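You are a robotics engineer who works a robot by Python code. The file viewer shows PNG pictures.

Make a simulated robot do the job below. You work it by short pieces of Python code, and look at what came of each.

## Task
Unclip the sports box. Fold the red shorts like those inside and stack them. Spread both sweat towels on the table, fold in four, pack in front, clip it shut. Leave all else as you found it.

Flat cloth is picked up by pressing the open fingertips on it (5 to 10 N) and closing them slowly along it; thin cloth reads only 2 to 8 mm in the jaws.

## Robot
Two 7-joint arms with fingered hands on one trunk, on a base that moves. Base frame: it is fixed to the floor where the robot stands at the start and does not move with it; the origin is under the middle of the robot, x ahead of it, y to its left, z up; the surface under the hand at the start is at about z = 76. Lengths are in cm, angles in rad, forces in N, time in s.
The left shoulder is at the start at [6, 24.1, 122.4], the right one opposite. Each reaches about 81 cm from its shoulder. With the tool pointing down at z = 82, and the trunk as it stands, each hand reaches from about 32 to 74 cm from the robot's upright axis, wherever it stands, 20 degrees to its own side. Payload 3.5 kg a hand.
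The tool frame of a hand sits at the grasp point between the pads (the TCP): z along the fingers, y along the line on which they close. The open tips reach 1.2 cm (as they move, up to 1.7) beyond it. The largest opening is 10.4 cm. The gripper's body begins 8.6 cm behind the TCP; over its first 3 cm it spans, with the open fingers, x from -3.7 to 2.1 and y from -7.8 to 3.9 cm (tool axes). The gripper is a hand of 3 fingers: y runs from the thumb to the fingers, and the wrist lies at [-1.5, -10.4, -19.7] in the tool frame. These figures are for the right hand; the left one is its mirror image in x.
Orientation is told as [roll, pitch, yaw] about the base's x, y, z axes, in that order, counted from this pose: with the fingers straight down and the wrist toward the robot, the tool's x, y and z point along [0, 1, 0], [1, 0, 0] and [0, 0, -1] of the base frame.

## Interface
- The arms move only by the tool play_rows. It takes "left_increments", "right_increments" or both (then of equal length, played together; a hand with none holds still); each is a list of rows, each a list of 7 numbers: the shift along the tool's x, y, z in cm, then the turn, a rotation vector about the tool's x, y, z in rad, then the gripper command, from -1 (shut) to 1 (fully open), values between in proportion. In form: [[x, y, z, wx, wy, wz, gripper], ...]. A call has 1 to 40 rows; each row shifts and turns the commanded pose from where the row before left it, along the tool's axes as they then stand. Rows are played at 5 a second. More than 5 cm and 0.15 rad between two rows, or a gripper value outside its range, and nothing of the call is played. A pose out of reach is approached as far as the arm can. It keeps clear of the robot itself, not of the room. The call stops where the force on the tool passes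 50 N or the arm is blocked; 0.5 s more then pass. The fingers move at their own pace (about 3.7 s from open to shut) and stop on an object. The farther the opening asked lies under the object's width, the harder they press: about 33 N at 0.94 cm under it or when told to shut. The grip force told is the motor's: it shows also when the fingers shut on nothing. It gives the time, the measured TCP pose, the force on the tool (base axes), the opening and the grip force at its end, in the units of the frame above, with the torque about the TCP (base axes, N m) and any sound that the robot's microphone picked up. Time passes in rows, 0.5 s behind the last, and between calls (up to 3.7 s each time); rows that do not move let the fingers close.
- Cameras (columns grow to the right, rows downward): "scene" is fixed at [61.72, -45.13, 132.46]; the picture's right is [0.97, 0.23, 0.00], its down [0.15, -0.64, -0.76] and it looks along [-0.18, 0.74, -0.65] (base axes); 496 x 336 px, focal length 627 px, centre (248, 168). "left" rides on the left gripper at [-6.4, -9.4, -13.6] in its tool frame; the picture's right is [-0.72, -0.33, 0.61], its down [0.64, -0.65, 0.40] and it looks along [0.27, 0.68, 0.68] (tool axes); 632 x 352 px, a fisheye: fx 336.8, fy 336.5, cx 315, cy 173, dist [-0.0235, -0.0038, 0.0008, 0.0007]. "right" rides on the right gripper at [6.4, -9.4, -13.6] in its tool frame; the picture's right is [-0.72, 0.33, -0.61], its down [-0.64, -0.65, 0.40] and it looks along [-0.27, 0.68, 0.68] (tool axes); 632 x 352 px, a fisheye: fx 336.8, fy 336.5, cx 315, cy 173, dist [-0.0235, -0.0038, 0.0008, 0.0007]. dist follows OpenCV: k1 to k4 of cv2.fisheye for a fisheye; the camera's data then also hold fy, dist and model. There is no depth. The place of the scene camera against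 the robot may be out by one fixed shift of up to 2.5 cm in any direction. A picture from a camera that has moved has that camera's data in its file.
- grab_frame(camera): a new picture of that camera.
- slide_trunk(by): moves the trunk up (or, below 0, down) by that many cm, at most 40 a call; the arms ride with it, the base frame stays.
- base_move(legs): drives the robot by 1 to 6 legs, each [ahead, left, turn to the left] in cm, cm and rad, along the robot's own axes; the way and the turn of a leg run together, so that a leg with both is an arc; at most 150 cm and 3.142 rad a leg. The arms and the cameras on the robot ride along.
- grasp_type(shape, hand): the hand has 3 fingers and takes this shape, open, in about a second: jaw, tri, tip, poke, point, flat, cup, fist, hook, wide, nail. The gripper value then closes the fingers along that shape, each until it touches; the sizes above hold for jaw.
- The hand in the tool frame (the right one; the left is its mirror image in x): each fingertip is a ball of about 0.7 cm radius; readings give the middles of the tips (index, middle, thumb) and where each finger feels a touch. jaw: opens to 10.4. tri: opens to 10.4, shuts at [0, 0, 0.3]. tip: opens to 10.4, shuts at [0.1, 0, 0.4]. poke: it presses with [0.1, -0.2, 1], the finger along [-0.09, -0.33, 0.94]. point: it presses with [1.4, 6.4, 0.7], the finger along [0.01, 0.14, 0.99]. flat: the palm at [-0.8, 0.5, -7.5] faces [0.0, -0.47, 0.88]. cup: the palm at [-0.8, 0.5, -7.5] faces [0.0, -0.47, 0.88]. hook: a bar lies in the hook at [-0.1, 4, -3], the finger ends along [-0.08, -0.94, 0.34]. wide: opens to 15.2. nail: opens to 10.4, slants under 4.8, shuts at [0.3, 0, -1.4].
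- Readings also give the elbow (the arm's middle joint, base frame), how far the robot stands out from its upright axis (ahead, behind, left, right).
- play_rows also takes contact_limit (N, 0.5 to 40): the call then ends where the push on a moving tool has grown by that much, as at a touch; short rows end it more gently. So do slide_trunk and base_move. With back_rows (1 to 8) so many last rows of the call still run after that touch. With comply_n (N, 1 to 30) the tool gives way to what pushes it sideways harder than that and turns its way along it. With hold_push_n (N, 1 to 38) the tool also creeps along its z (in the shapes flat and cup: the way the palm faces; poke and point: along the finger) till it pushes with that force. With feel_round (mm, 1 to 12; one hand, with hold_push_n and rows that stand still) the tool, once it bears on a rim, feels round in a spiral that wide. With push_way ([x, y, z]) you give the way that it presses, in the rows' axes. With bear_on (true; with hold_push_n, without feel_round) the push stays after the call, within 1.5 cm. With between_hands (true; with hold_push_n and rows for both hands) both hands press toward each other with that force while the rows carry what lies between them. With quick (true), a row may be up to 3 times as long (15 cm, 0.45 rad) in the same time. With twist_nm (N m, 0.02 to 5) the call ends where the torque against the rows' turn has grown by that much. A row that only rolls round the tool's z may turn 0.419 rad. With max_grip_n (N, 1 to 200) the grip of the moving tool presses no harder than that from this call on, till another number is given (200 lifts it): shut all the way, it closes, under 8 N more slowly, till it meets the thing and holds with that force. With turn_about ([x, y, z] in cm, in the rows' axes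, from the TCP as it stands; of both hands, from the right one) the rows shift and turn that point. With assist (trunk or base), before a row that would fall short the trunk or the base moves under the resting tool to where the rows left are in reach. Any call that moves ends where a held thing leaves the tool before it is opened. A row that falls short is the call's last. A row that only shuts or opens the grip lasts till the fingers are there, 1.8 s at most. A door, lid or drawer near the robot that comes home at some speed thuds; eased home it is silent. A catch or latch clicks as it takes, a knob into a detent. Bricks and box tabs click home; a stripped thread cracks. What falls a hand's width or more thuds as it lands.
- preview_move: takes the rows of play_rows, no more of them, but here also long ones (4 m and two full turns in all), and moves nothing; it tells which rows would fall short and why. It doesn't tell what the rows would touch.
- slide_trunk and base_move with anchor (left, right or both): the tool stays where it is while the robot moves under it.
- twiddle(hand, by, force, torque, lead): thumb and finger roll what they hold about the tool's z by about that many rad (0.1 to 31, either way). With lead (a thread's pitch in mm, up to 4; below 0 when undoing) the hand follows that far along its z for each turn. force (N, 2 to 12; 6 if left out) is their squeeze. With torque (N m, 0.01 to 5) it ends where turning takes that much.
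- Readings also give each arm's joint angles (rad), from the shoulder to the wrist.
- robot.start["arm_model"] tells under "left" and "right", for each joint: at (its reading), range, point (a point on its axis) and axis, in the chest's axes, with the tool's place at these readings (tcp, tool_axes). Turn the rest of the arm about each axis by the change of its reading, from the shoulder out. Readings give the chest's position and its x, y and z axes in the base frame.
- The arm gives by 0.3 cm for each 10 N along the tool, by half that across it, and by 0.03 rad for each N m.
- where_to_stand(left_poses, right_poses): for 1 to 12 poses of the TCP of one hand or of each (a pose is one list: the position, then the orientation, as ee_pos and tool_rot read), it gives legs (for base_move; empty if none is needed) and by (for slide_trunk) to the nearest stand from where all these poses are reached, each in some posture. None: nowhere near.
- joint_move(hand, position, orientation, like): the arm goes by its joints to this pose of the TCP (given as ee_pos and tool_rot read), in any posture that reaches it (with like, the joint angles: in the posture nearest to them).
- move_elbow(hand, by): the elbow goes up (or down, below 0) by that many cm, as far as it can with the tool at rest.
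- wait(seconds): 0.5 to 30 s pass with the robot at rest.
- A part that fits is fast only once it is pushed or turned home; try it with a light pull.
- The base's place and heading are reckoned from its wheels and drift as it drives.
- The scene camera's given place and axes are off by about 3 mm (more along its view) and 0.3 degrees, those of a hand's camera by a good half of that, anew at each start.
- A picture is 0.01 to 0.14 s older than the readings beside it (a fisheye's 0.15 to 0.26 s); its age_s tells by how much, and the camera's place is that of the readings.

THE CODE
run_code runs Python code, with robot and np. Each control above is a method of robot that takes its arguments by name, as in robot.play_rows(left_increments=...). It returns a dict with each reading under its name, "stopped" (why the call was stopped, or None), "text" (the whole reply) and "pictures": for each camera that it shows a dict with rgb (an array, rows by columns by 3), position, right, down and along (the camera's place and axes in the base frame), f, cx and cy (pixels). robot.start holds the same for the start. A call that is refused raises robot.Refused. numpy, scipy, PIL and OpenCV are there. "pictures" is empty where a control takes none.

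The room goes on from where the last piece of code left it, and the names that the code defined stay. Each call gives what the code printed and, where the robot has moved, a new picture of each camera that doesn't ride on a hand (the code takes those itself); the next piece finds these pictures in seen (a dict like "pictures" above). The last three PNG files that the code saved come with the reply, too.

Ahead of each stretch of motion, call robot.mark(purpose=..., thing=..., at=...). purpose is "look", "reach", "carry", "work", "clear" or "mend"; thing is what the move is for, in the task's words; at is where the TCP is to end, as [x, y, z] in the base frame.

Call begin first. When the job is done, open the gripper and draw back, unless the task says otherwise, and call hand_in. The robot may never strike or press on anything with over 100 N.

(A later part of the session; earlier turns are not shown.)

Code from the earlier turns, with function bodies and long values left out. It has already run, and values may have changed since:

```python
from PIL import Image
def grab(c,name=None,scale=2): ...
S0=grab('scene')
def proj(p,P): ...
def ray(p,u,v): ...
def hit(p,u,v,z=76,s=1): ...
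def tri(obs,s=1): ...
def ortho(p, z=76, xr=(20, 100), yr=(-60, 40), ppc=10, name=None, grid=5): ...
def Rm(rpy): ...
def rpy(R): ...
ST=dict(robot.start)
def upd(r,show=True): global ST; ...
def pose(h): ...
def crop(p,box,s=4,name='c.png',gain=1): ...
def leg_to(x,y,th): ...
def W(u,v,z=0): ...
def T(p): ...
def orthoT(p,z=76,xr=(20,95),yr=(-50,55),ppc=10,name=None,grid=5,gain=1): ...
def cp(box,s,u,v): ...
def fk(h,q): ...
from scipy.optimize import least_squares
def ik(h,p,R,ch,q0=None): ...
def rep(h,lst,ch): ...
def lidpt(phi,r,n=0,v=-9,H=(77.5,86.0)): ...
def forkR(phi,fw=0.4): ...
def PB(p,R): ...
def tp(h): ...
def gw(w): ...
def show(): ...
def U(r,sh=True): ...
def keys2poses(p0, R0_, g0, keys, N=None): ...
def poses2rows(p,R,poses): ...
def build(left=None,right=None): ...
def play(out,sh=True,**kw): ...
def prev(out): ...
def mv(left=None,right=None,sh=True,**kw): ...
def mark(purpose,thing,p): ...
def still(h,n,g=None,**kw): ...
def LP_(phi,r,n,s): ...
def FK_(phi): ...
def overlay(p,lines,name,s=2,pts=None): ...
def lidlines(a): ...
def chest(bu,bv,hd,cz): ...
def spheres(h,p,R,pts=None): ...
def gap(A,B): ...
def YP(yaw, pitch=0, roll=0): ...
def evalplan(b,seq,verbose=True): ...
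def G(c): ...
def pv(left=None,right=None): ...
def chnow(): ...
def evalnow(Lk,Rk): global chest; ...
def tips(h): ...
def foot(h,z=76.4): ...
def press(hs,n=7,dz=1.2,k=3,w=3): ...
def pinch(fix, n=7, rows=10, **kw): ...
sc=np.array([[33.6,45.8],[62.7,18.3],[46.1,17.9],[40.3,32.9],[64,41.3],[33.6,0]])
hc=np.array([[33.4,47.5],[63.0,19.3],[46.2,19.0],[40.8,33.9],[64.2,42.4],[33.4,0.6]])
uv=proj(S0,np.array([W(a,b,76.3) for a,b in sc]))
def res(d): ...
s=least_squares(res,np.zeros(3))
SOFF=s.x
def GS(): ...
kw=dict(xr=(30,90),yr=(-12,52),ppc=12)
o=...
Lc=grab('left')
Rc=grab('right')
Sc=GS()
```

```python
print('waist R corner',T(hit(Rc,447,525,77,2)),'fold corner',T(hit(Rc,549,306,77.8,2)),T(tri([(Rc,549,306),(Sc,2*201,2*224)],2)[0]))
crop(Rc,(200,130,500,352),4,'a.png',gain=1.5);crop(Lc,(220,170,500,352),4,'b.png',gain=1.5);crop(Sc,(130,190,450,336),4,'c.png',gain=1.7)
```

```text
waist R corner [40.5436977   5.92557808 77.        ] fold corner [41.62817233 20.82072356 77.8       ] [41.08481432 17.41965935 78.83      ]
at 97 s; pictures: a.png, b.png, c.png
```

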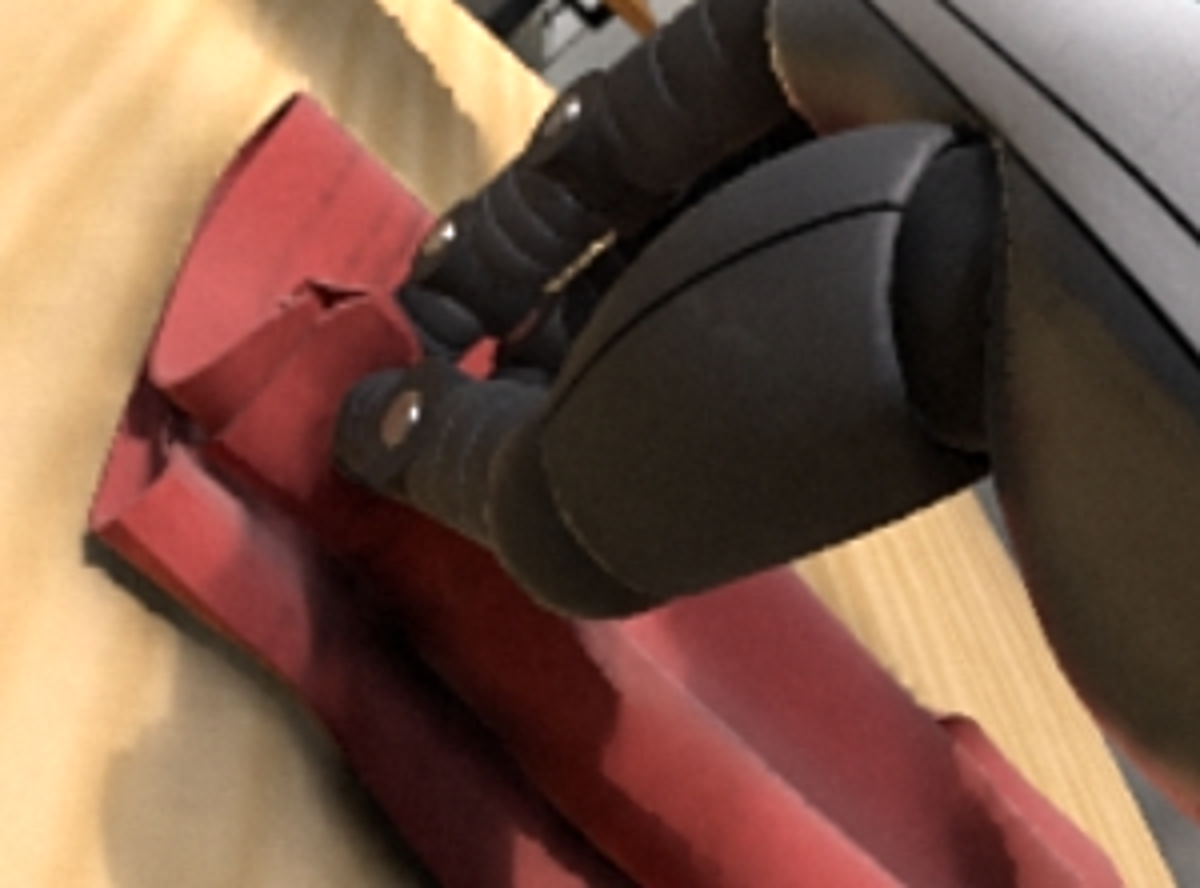

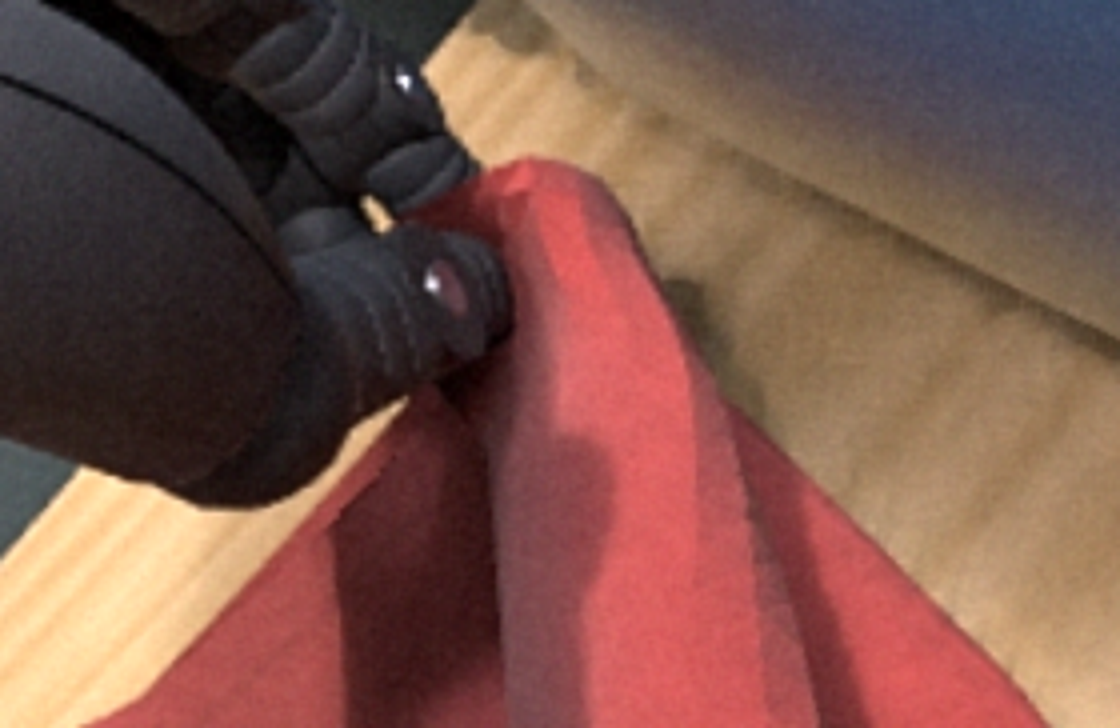

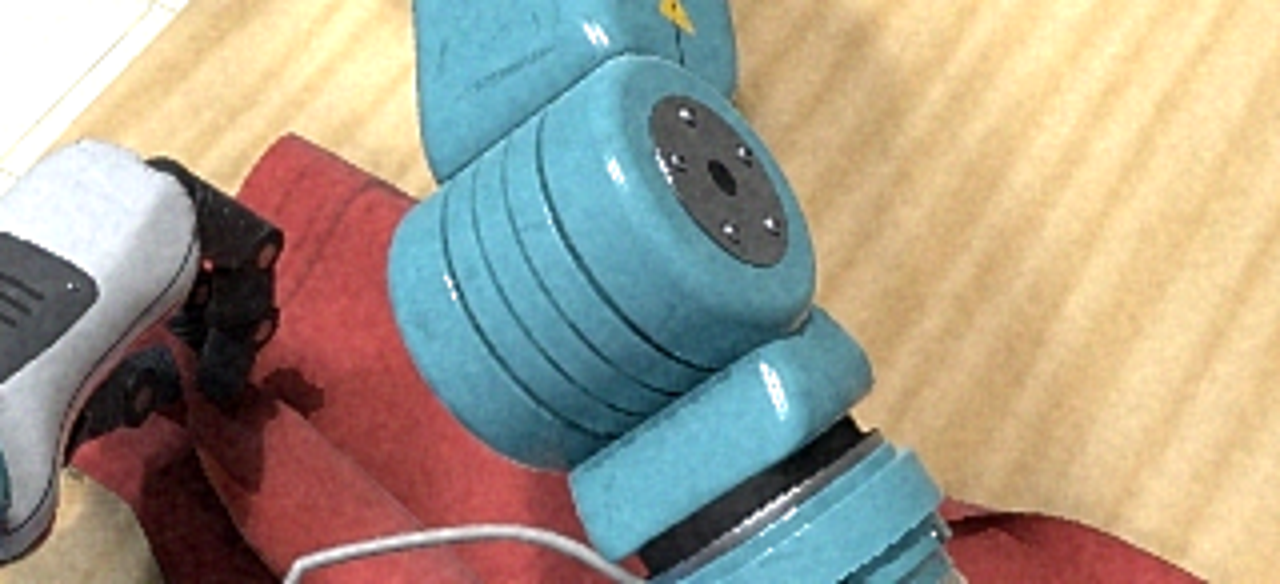

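```python
mark('clear','red shorts',[66,8,92])
o=build(left=[(2,[73.3,-2.5,80],None,gw(1.8)),(5,[73.8,-2.8,80.2],None,gw(4.0)),(9,[73,-2.0,85],None,None),(16,[66,8,93],[0,-.15,-.3],None)],
        right=[(2,[43.4,8.0,79.3],[0,-.45,1.53],gw(1.6)),(5,[43.4,6.2,79.1],[0,-.2,1.53],gw(2.8)),(10,[43.4,2.2,79.0],[0,-.1,1.53],None),(16,[42,2.5,88],[0,-.05,1.0],None)])
prev(o);r=play(o)
Lc=grab('left');Rc=grab('right');Sc=GS()
kw=dict(xr=(32,86),yr=(-12,32),ppc=12)
Image.fromarray(np.hstack([orthoT(p,77.5,gain=1.3,**kw) for p in (Lc,Rc,Sc)])).save('a.png')
```

```text
PREVIEW 16 every row is in reach
left fingertips at the last pose, as now bent (base frame): [[66.2, -11.9, 92.7], [66.7, -10.4, 92.9], [65.2, -10.9, 92.9]]
right fingertips at the last pose, as now bent (base frame): [[41.5, -8.1, 87.5], [42.1, -9.8, 87.7], [40.4, -9.2, 87.8]]
t 101.1 stopped: None
  left [66.04  7.97 93.  ] [ 0.01 -0.16 -0.31] F [-0.8 -0.5  0.1] w 4.0 gf 0.1
  right [41.91  2.57 87.99] [-0.01 -0.05  1.  ] F [-0.2 -0.1 -0.5] w 2.89 gf 0.0
  | left joints allow a turn about the tool's z of: [1.92, -1.745]
  | right joints allow a turn about the tool's z of: [2.443, -1.745]
at 101 s; pictures: scene, left.png, right.png, a.png
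```

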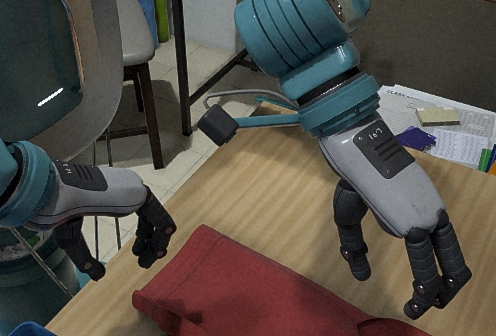

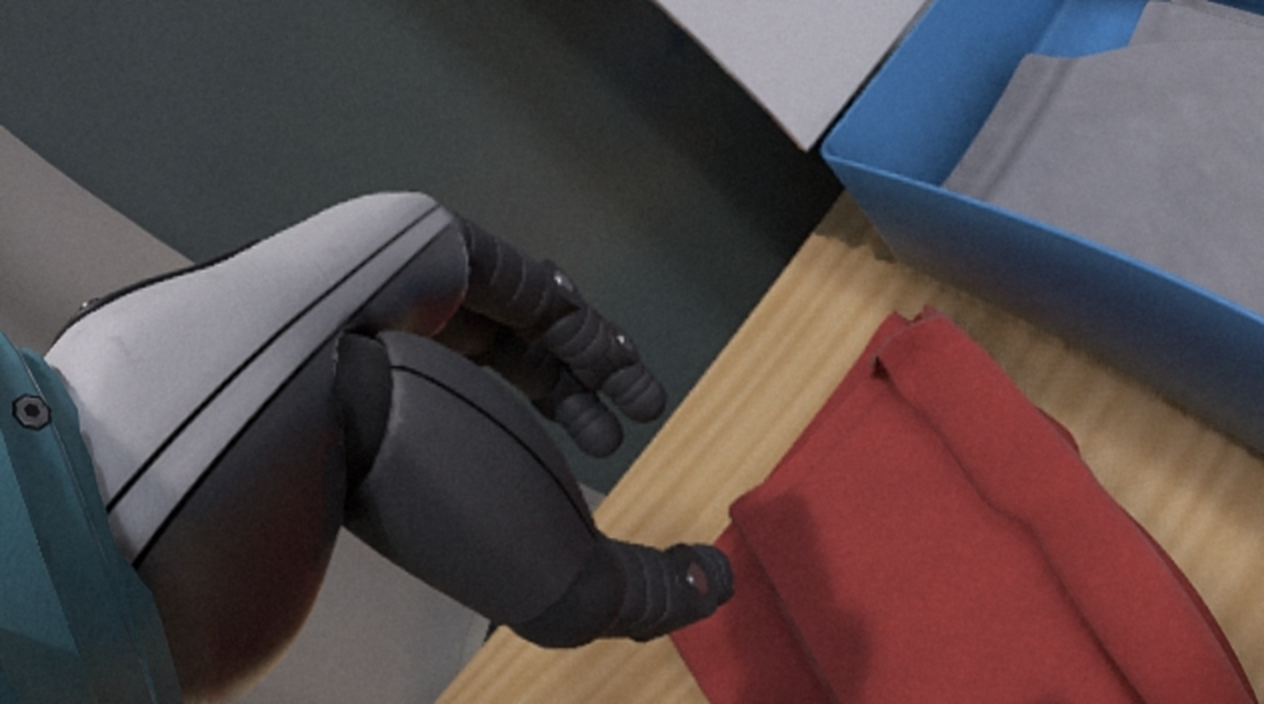

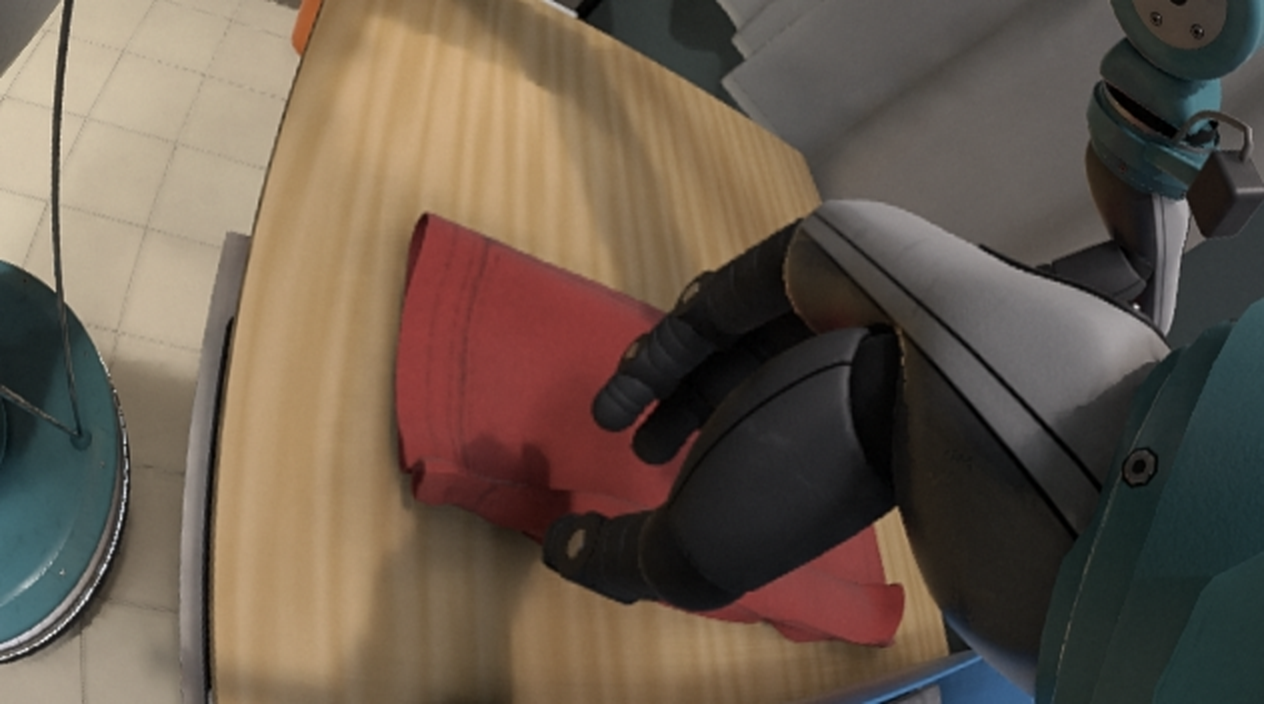

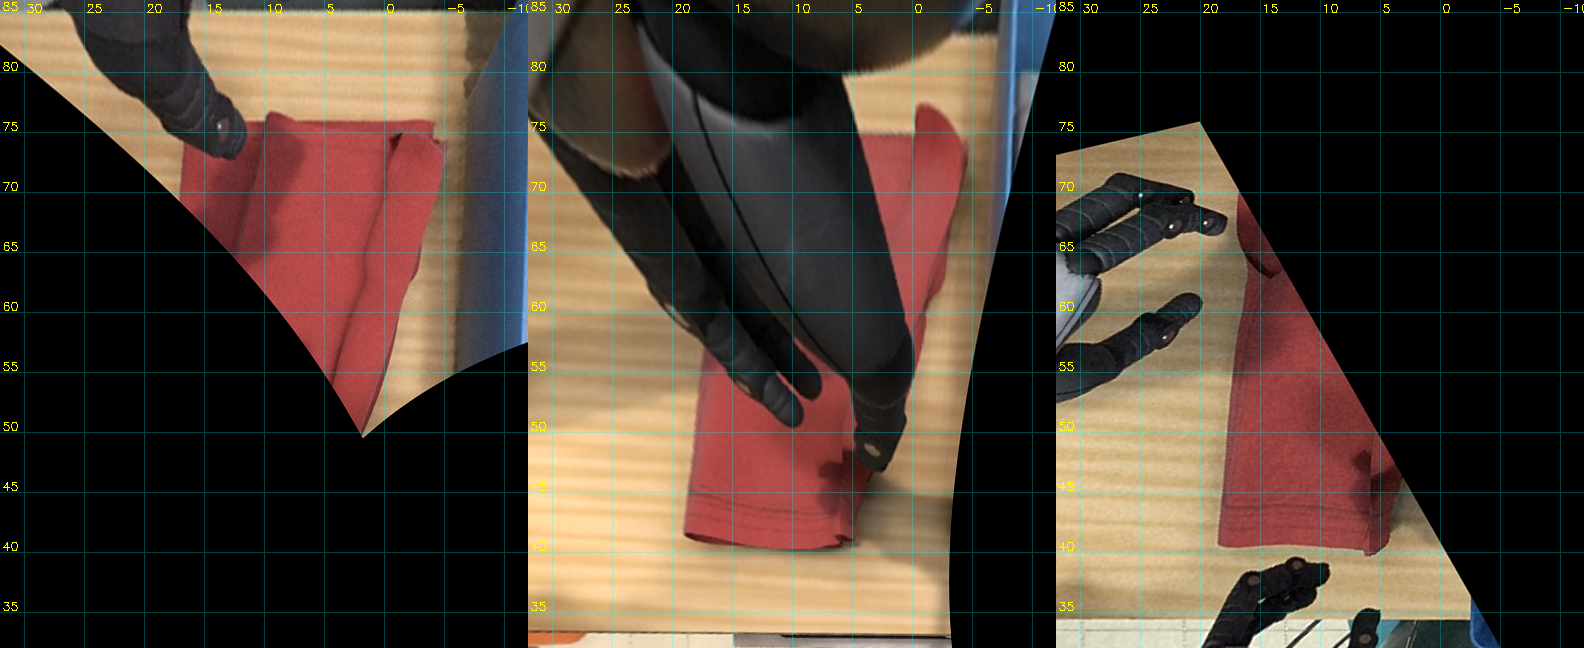

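```python
mark('mend','red shorts',[64.8,15,78])
r=mv(left=[(4,[65.2,8.3,85],[0,0,-.24],1),(9,[64.8,8.6,79.4],[0,0,-.22],1)],sh=False)
r=press(('left',),3,dz=0.9,k=3,w=3)
p,R=tp('left');d=R.T@np.array([0,6.3,0])
r=play({'left':[[*(d/10),0,0,0,1]]*10},hold_push_n=3)
Lc=grab('left');Rc=grab('right');Sc=GS()
Image.fromarray(np.hstack([orthoT(p,77.5,gain=1.3,**kw) for p in (Lc,Rc,Sc)])).save('a.png')
```

```text
| left joints allow a turn about the tool's z of: [1.745, -1.222]
t 104.8 stopped: None
  left [64.74  8.57 77.77] [ 0.    0.01 -0.22] F [-0.6  0.4  0.3] w 10.1 gf 0.0
  right [41.91  2.57 87.99] [-0.01 -0.05  1.  ] F [ 0.6  0.3 -0.3] w 2.89 gf 0.1
  | left_mean force: [-0.25, 0.18, 0.13]
  | right_mean force: [0.52, 0.28, -0.27]
  | left joints allow a turn about the tool's z of: [1.571, -1.222]
t 107.3 stopped: None
  left [64.79 14.86 77.51] [ 0.   -0.   -0.22] F [ 0.  -1.5  2.9] w 10.14 gf 0.1
  right [41.89  2.55 87.99] [-0.01 -0.05  1.  ] F [ 0.5  0.6 -0.4] w 2.89 gf 0.0
  | left joints allow a turn about the tool's z of: [1.745, -1.571]
at 107 s; pictures: scene, left.png, right.png, a.png
```

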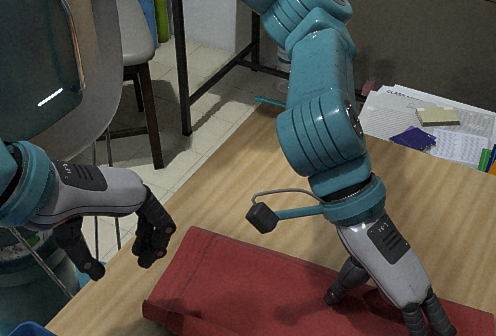

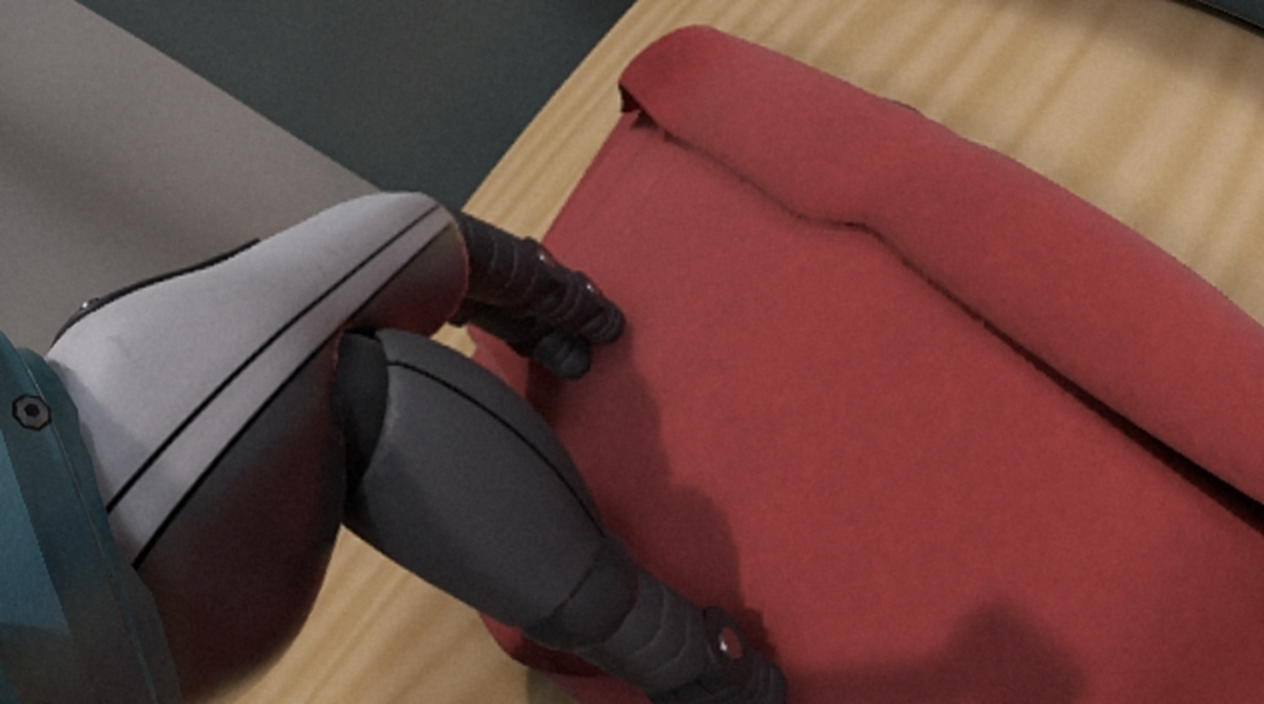

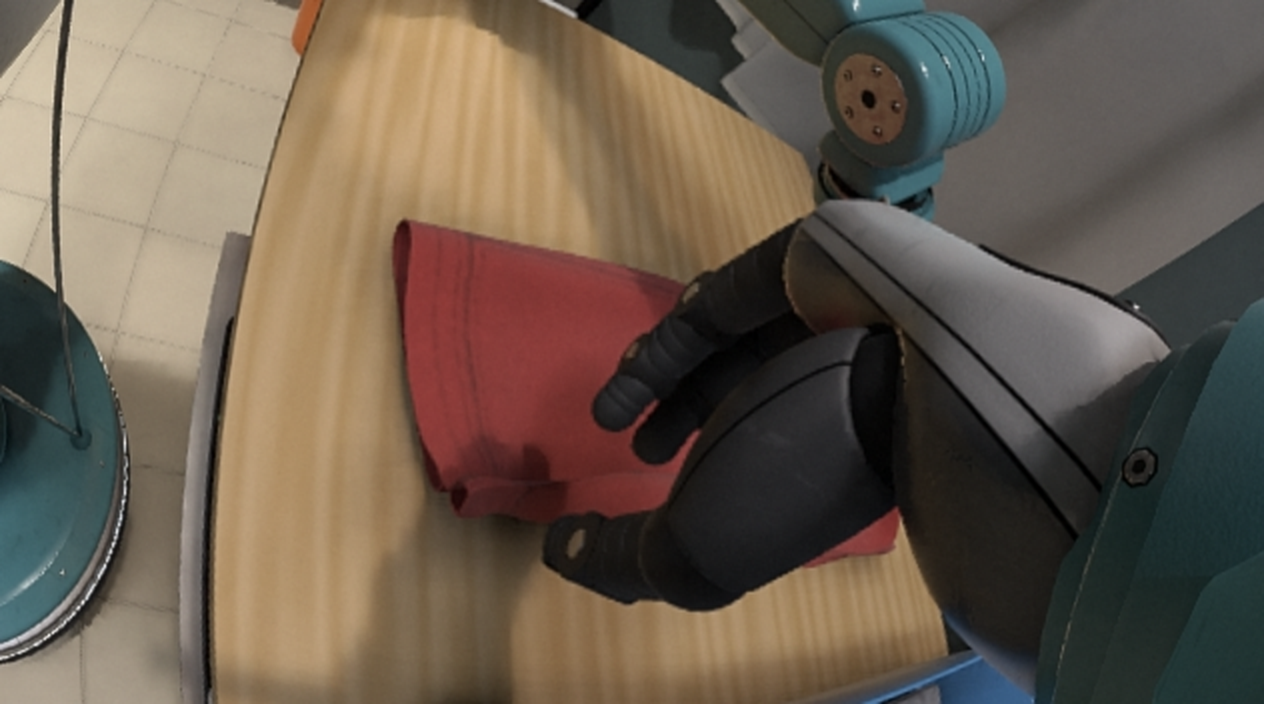

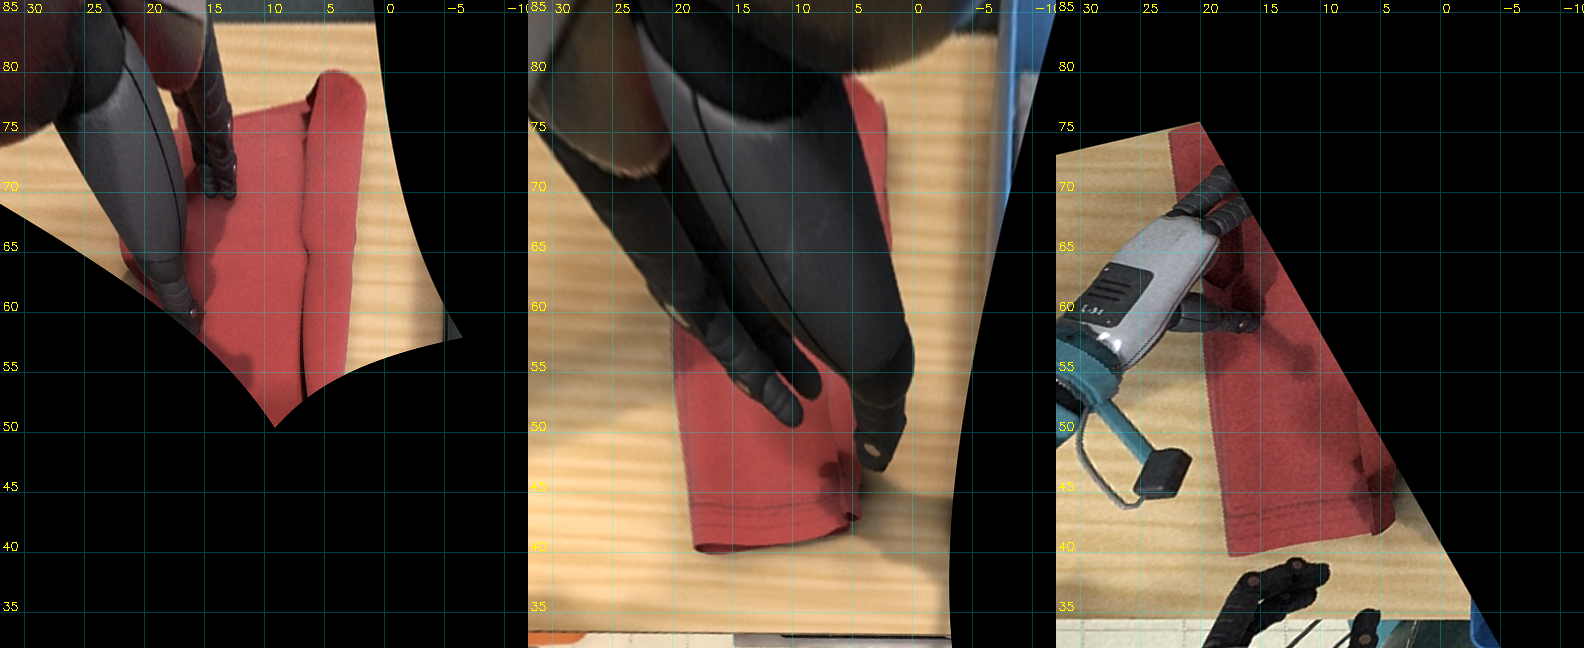

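```python
mark('mend','red shorts',[65,4,78.3])
r=mv(left=[(2,[64.8,14.6,78.7],[0,0,-.18],1),(5,[65,9.2,78.45],[0,0,-.05],1),(13,[65,4.2,78.35],None,1)])
Lc=grab('left');Rc=grab('right');Sc=GS()
Image.fromarray(np.hstack([orthoT(p,77.5,gain=1.3,**kw) for p in (Lc,Rc,Sc)])).save('a.png')
```

```text
t 110.8 stopped: None
  left [64.99  4.25 78.22] [-0.    0.01 -0.05] F [-0.5  0.2  0. ] w 10.14 gf 0.2
  right [41.91  2.57 87.99] [-0.01 -0.05  1.  ] F [ 0.1  0.7 -0.3] w 2.89 gf 0.0
  | left joints allow a turn about the tool's z of: [1.571, -0.698]
at 111 s; pictures: scene, left.png, right.png, a.png
```

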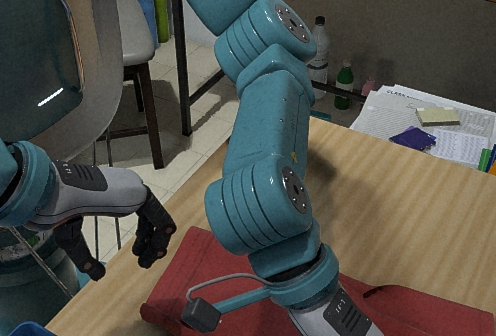

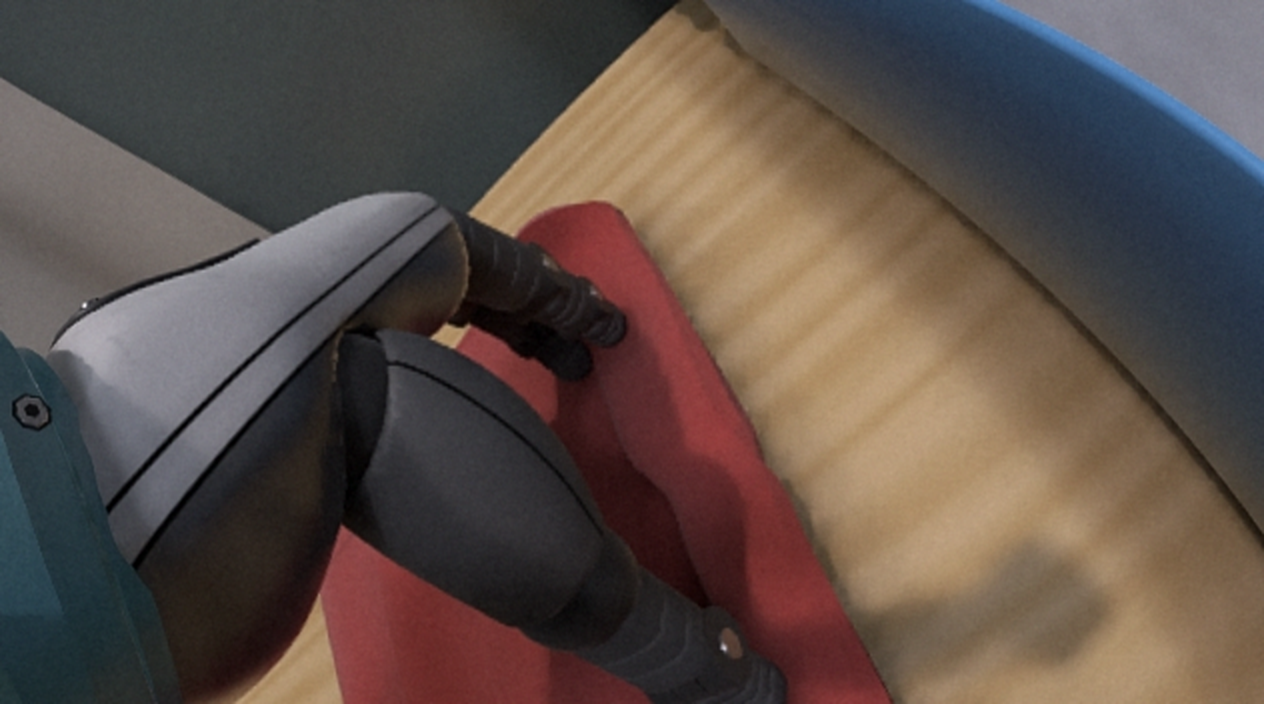

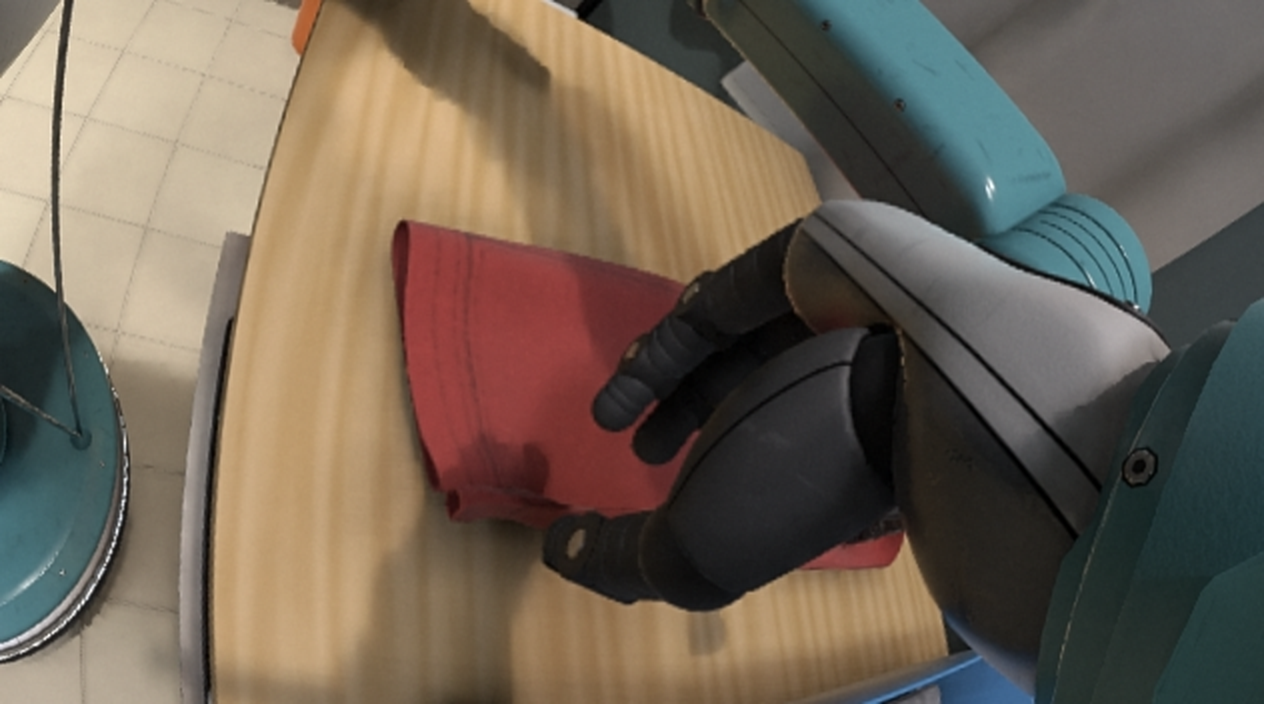

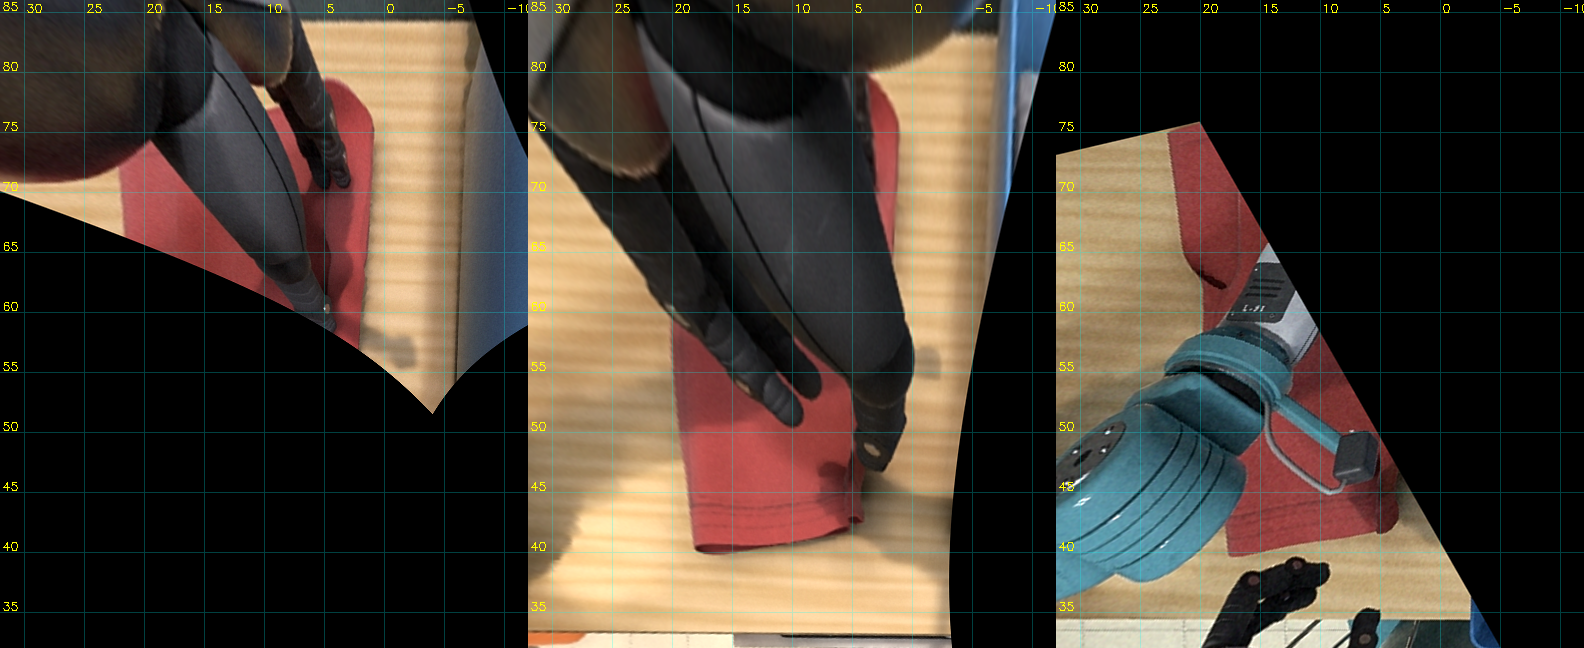

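```python
r=mv(left=[(12,[65,-2.7,78.1],[0,0,-.03],1)],sh=False)
Lc=grab('left');Rc=grab('right');Sc=GS()
Image.fromarray(np.hstack([orthoT(p,77.5,gain=1.3,**kw) for p in (Lc,Rc,Sc)])).save('a.png');show()
```

```text
| left joints allow a turn about the tool's z of: [1.222, -0.175]
  left [65.02 -2.67 78.09] [ 0.    0.   -0.03] F [-0.4  0.7 -0.3] w 10.14 gf 0.1
  right [41.91  2.57 88.03] [-0.01 -0.05  1.  ] F [0.  0.2 0. ] w 2.89 gf 0.1
at 114 s; pictures: scene, left.png, right.png, a.png
```

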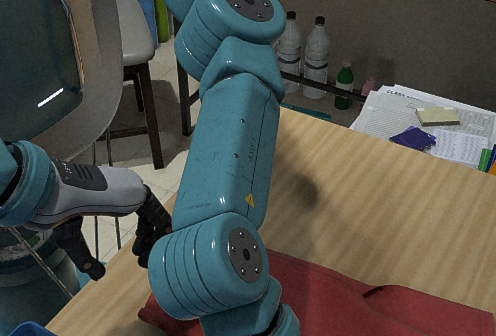

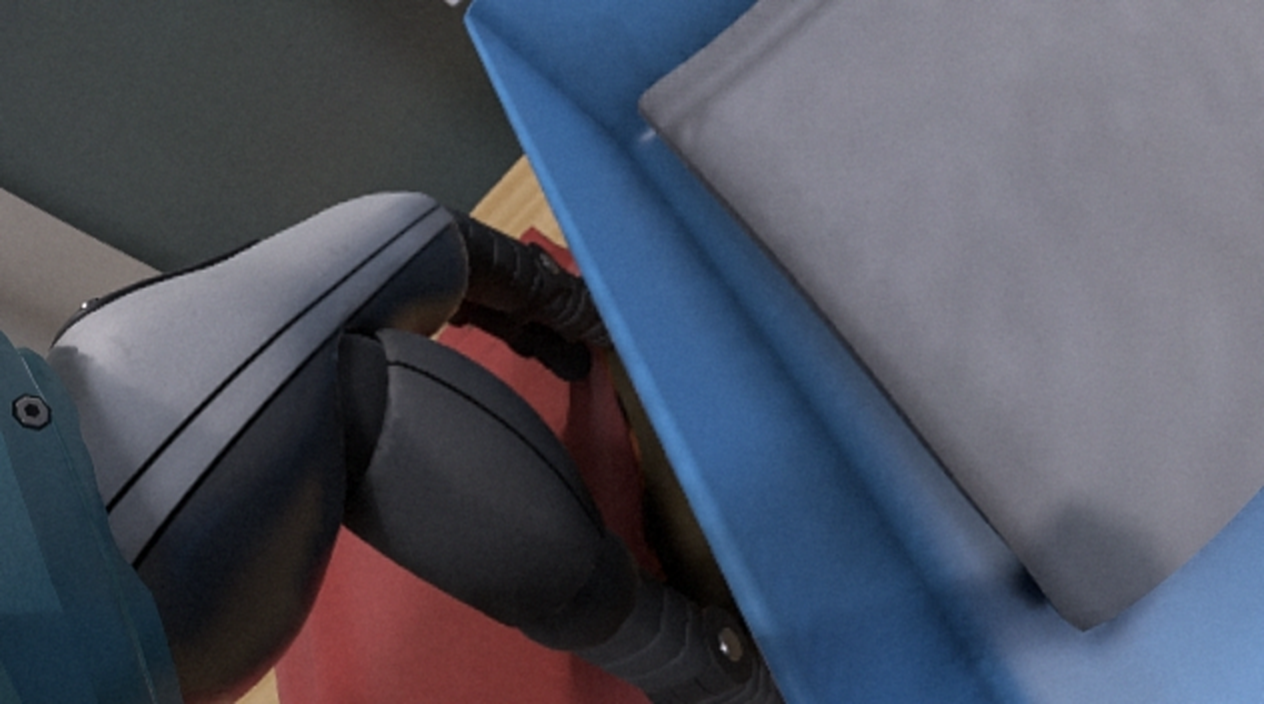

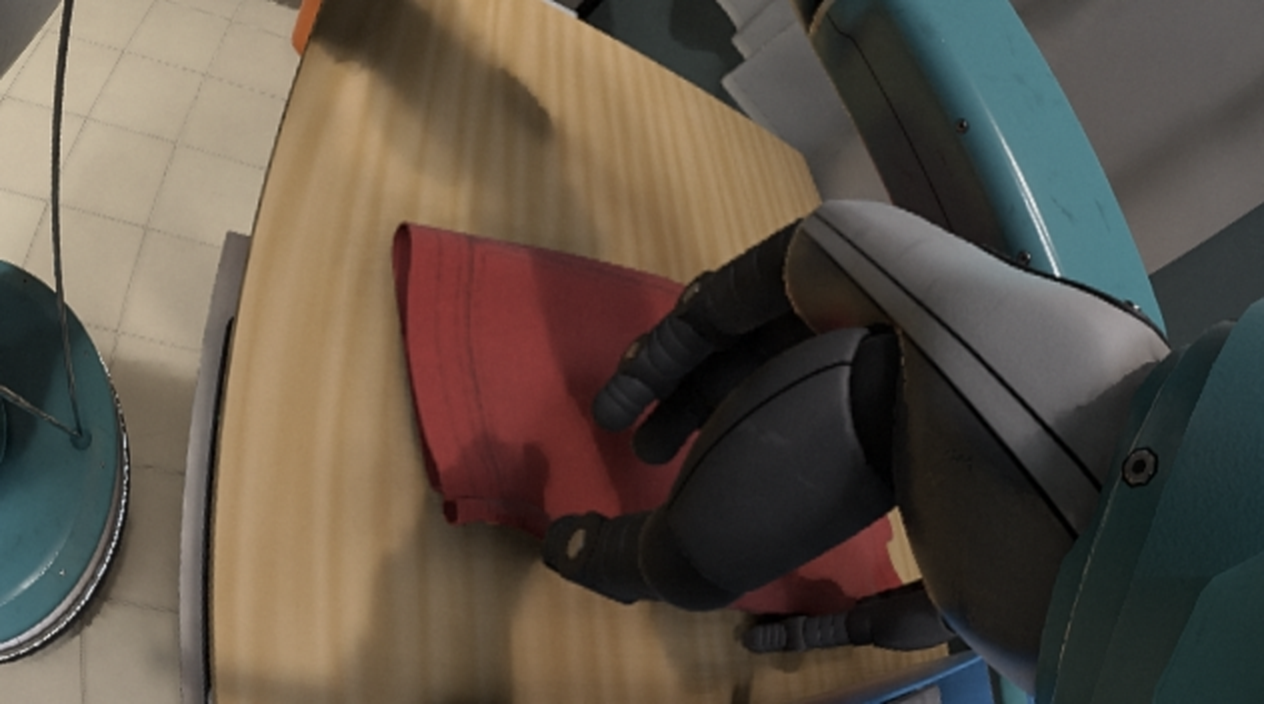

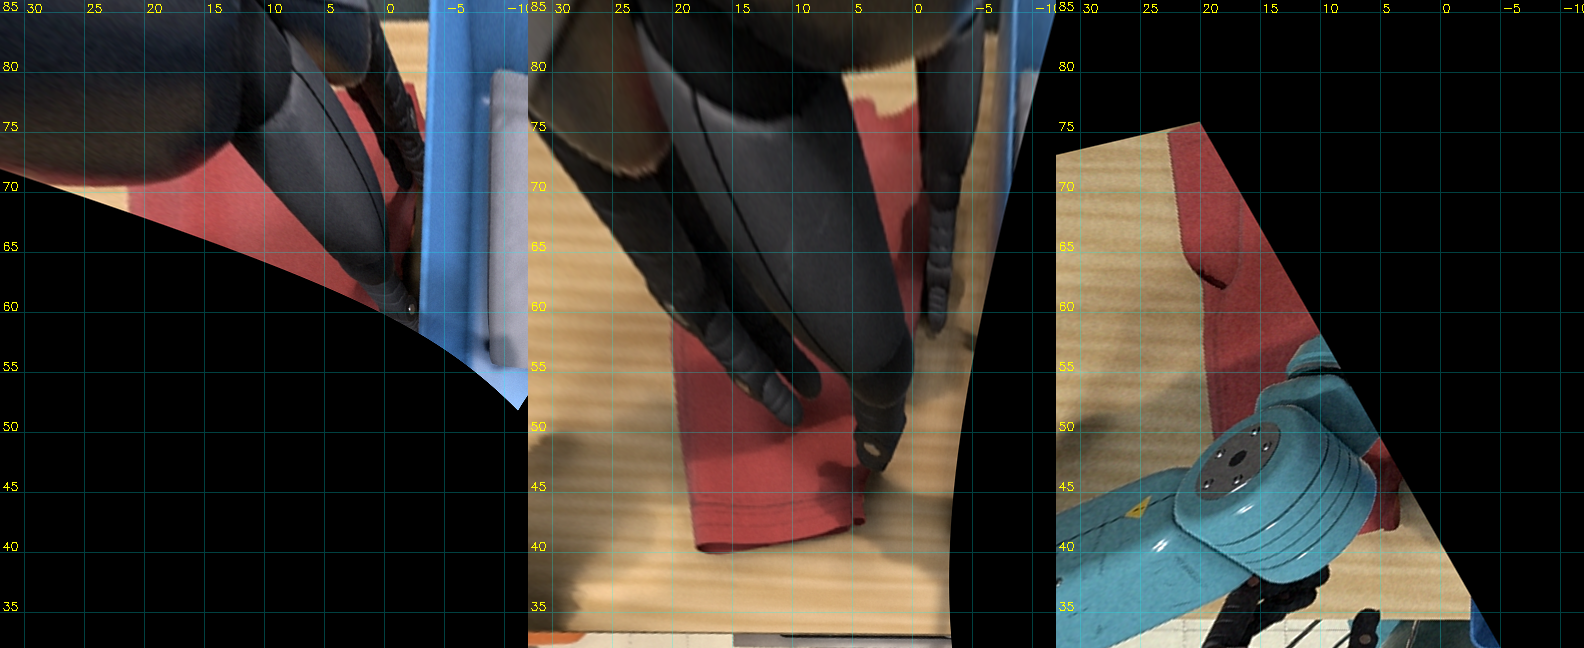

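```python
mark('mend','red shorts',[66,3,92])
r=mv(left=[(3,[65,-2.2,82.5],None,gw(4)),(9,[66,3,92],[0,0,0.05],None)],right=[(9,[43,-1,93],[0,0,0.55],gw(3.6))])
Lc=grab('left');Rc=grab('right');Sc=GS()
Image.fromarray(np.hstack([orthoT(p,77.0,gain=1.4,**kw) for p in (Lc,Rc,Sc)])).save('a.png')
```

```text
t 116.6 stopped: None
  left [65.98  2.97 92.03] [-0.   -0.01  0.05] F [-0.9 -0.4 -0.8] w 3.96 gf 0.1
  right [43.   -0.93 92.92] [ 0.   -0.    0.55] F [ 0.2  0.4 -0.2] w 3.59 gf 0.1
  | left joints allow a turn about the tool's z of: [1.745, -0.698]
  | right joints allow a turn about the tool's z of: [2.094, -2.094]
at 117 s; pictures: scene, left.png, right.png, a.png
```

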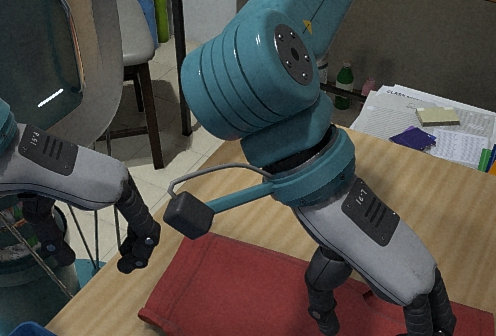

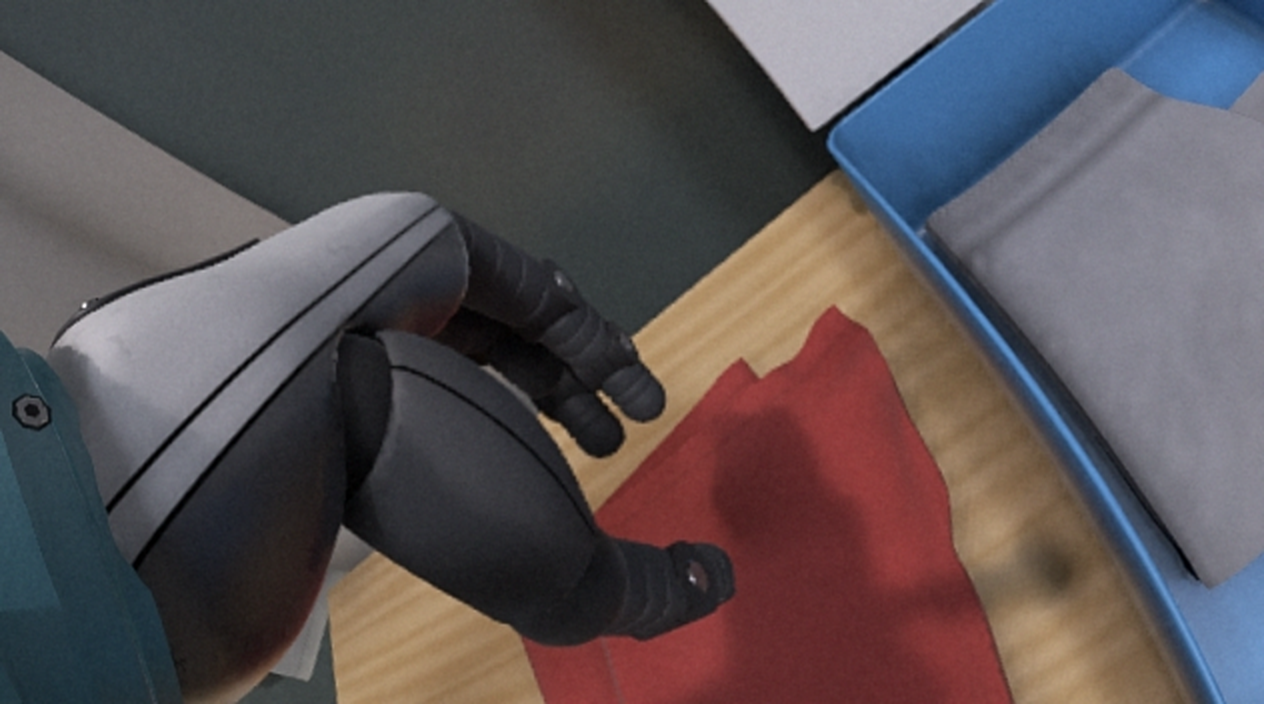

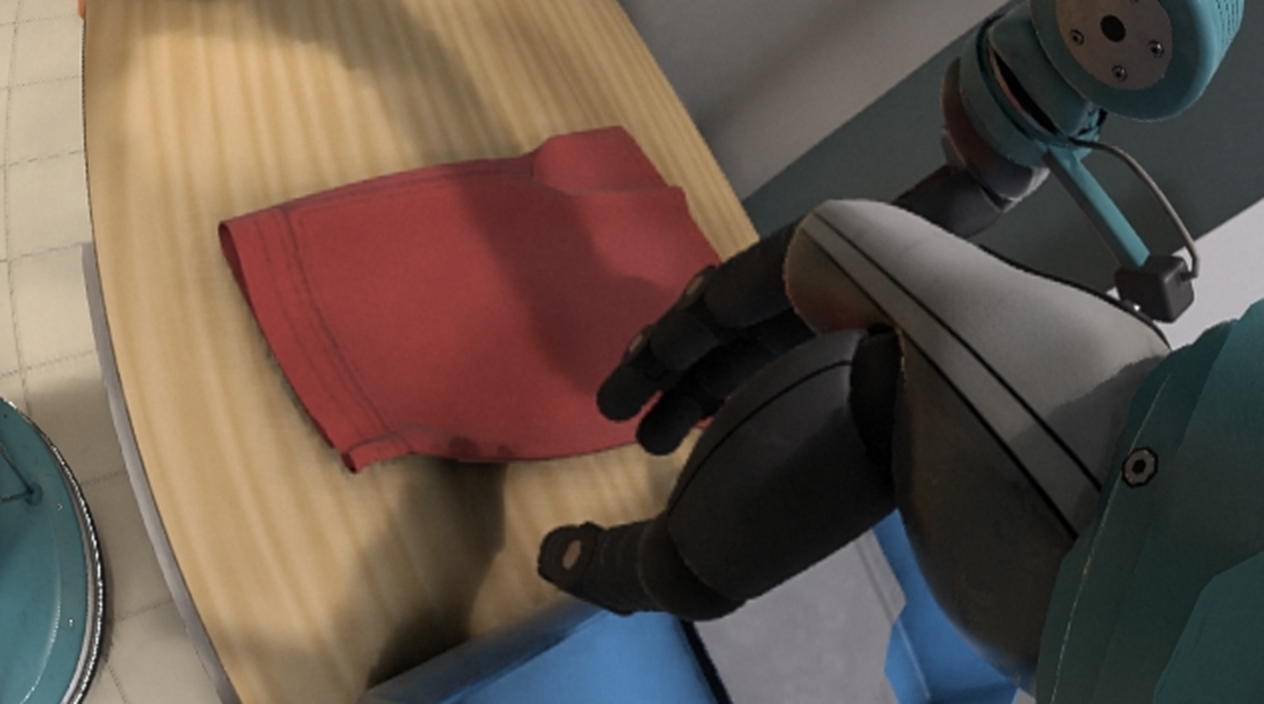

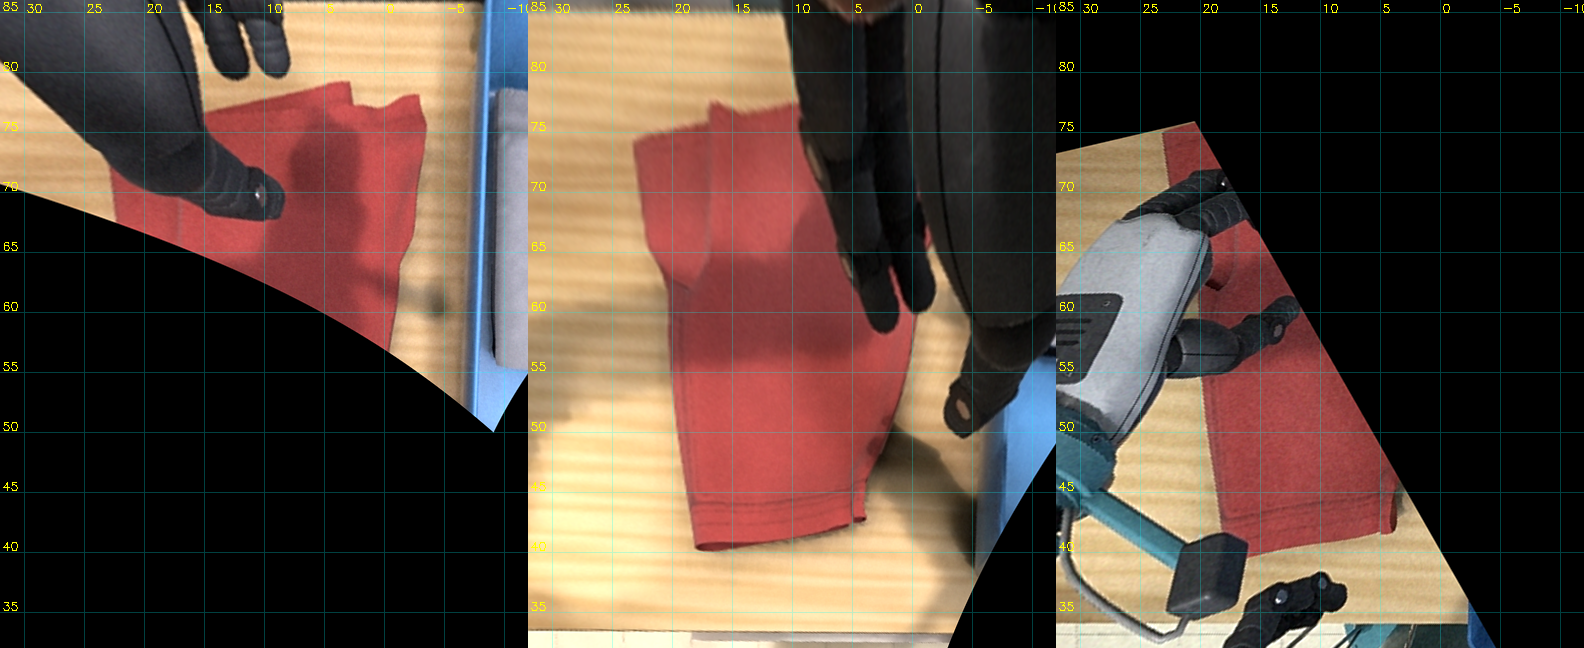

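```python
crop(Rc,(140,190,260,260),9,'a.png',gain=1.7);crop(Sc,(120,270,230,336),9,'b.png',gain=2);crop(Lc,(330,130,530,330),5,'c.png',gain=1.7)
print(T(tri([(Rc,352,468),(Sc,2*139,2*313)],2)[0]))
```

```text
[42.26842586  3.76430276 78.07      ]
at 117 s; pictures: a.png, b.png, c.png
```

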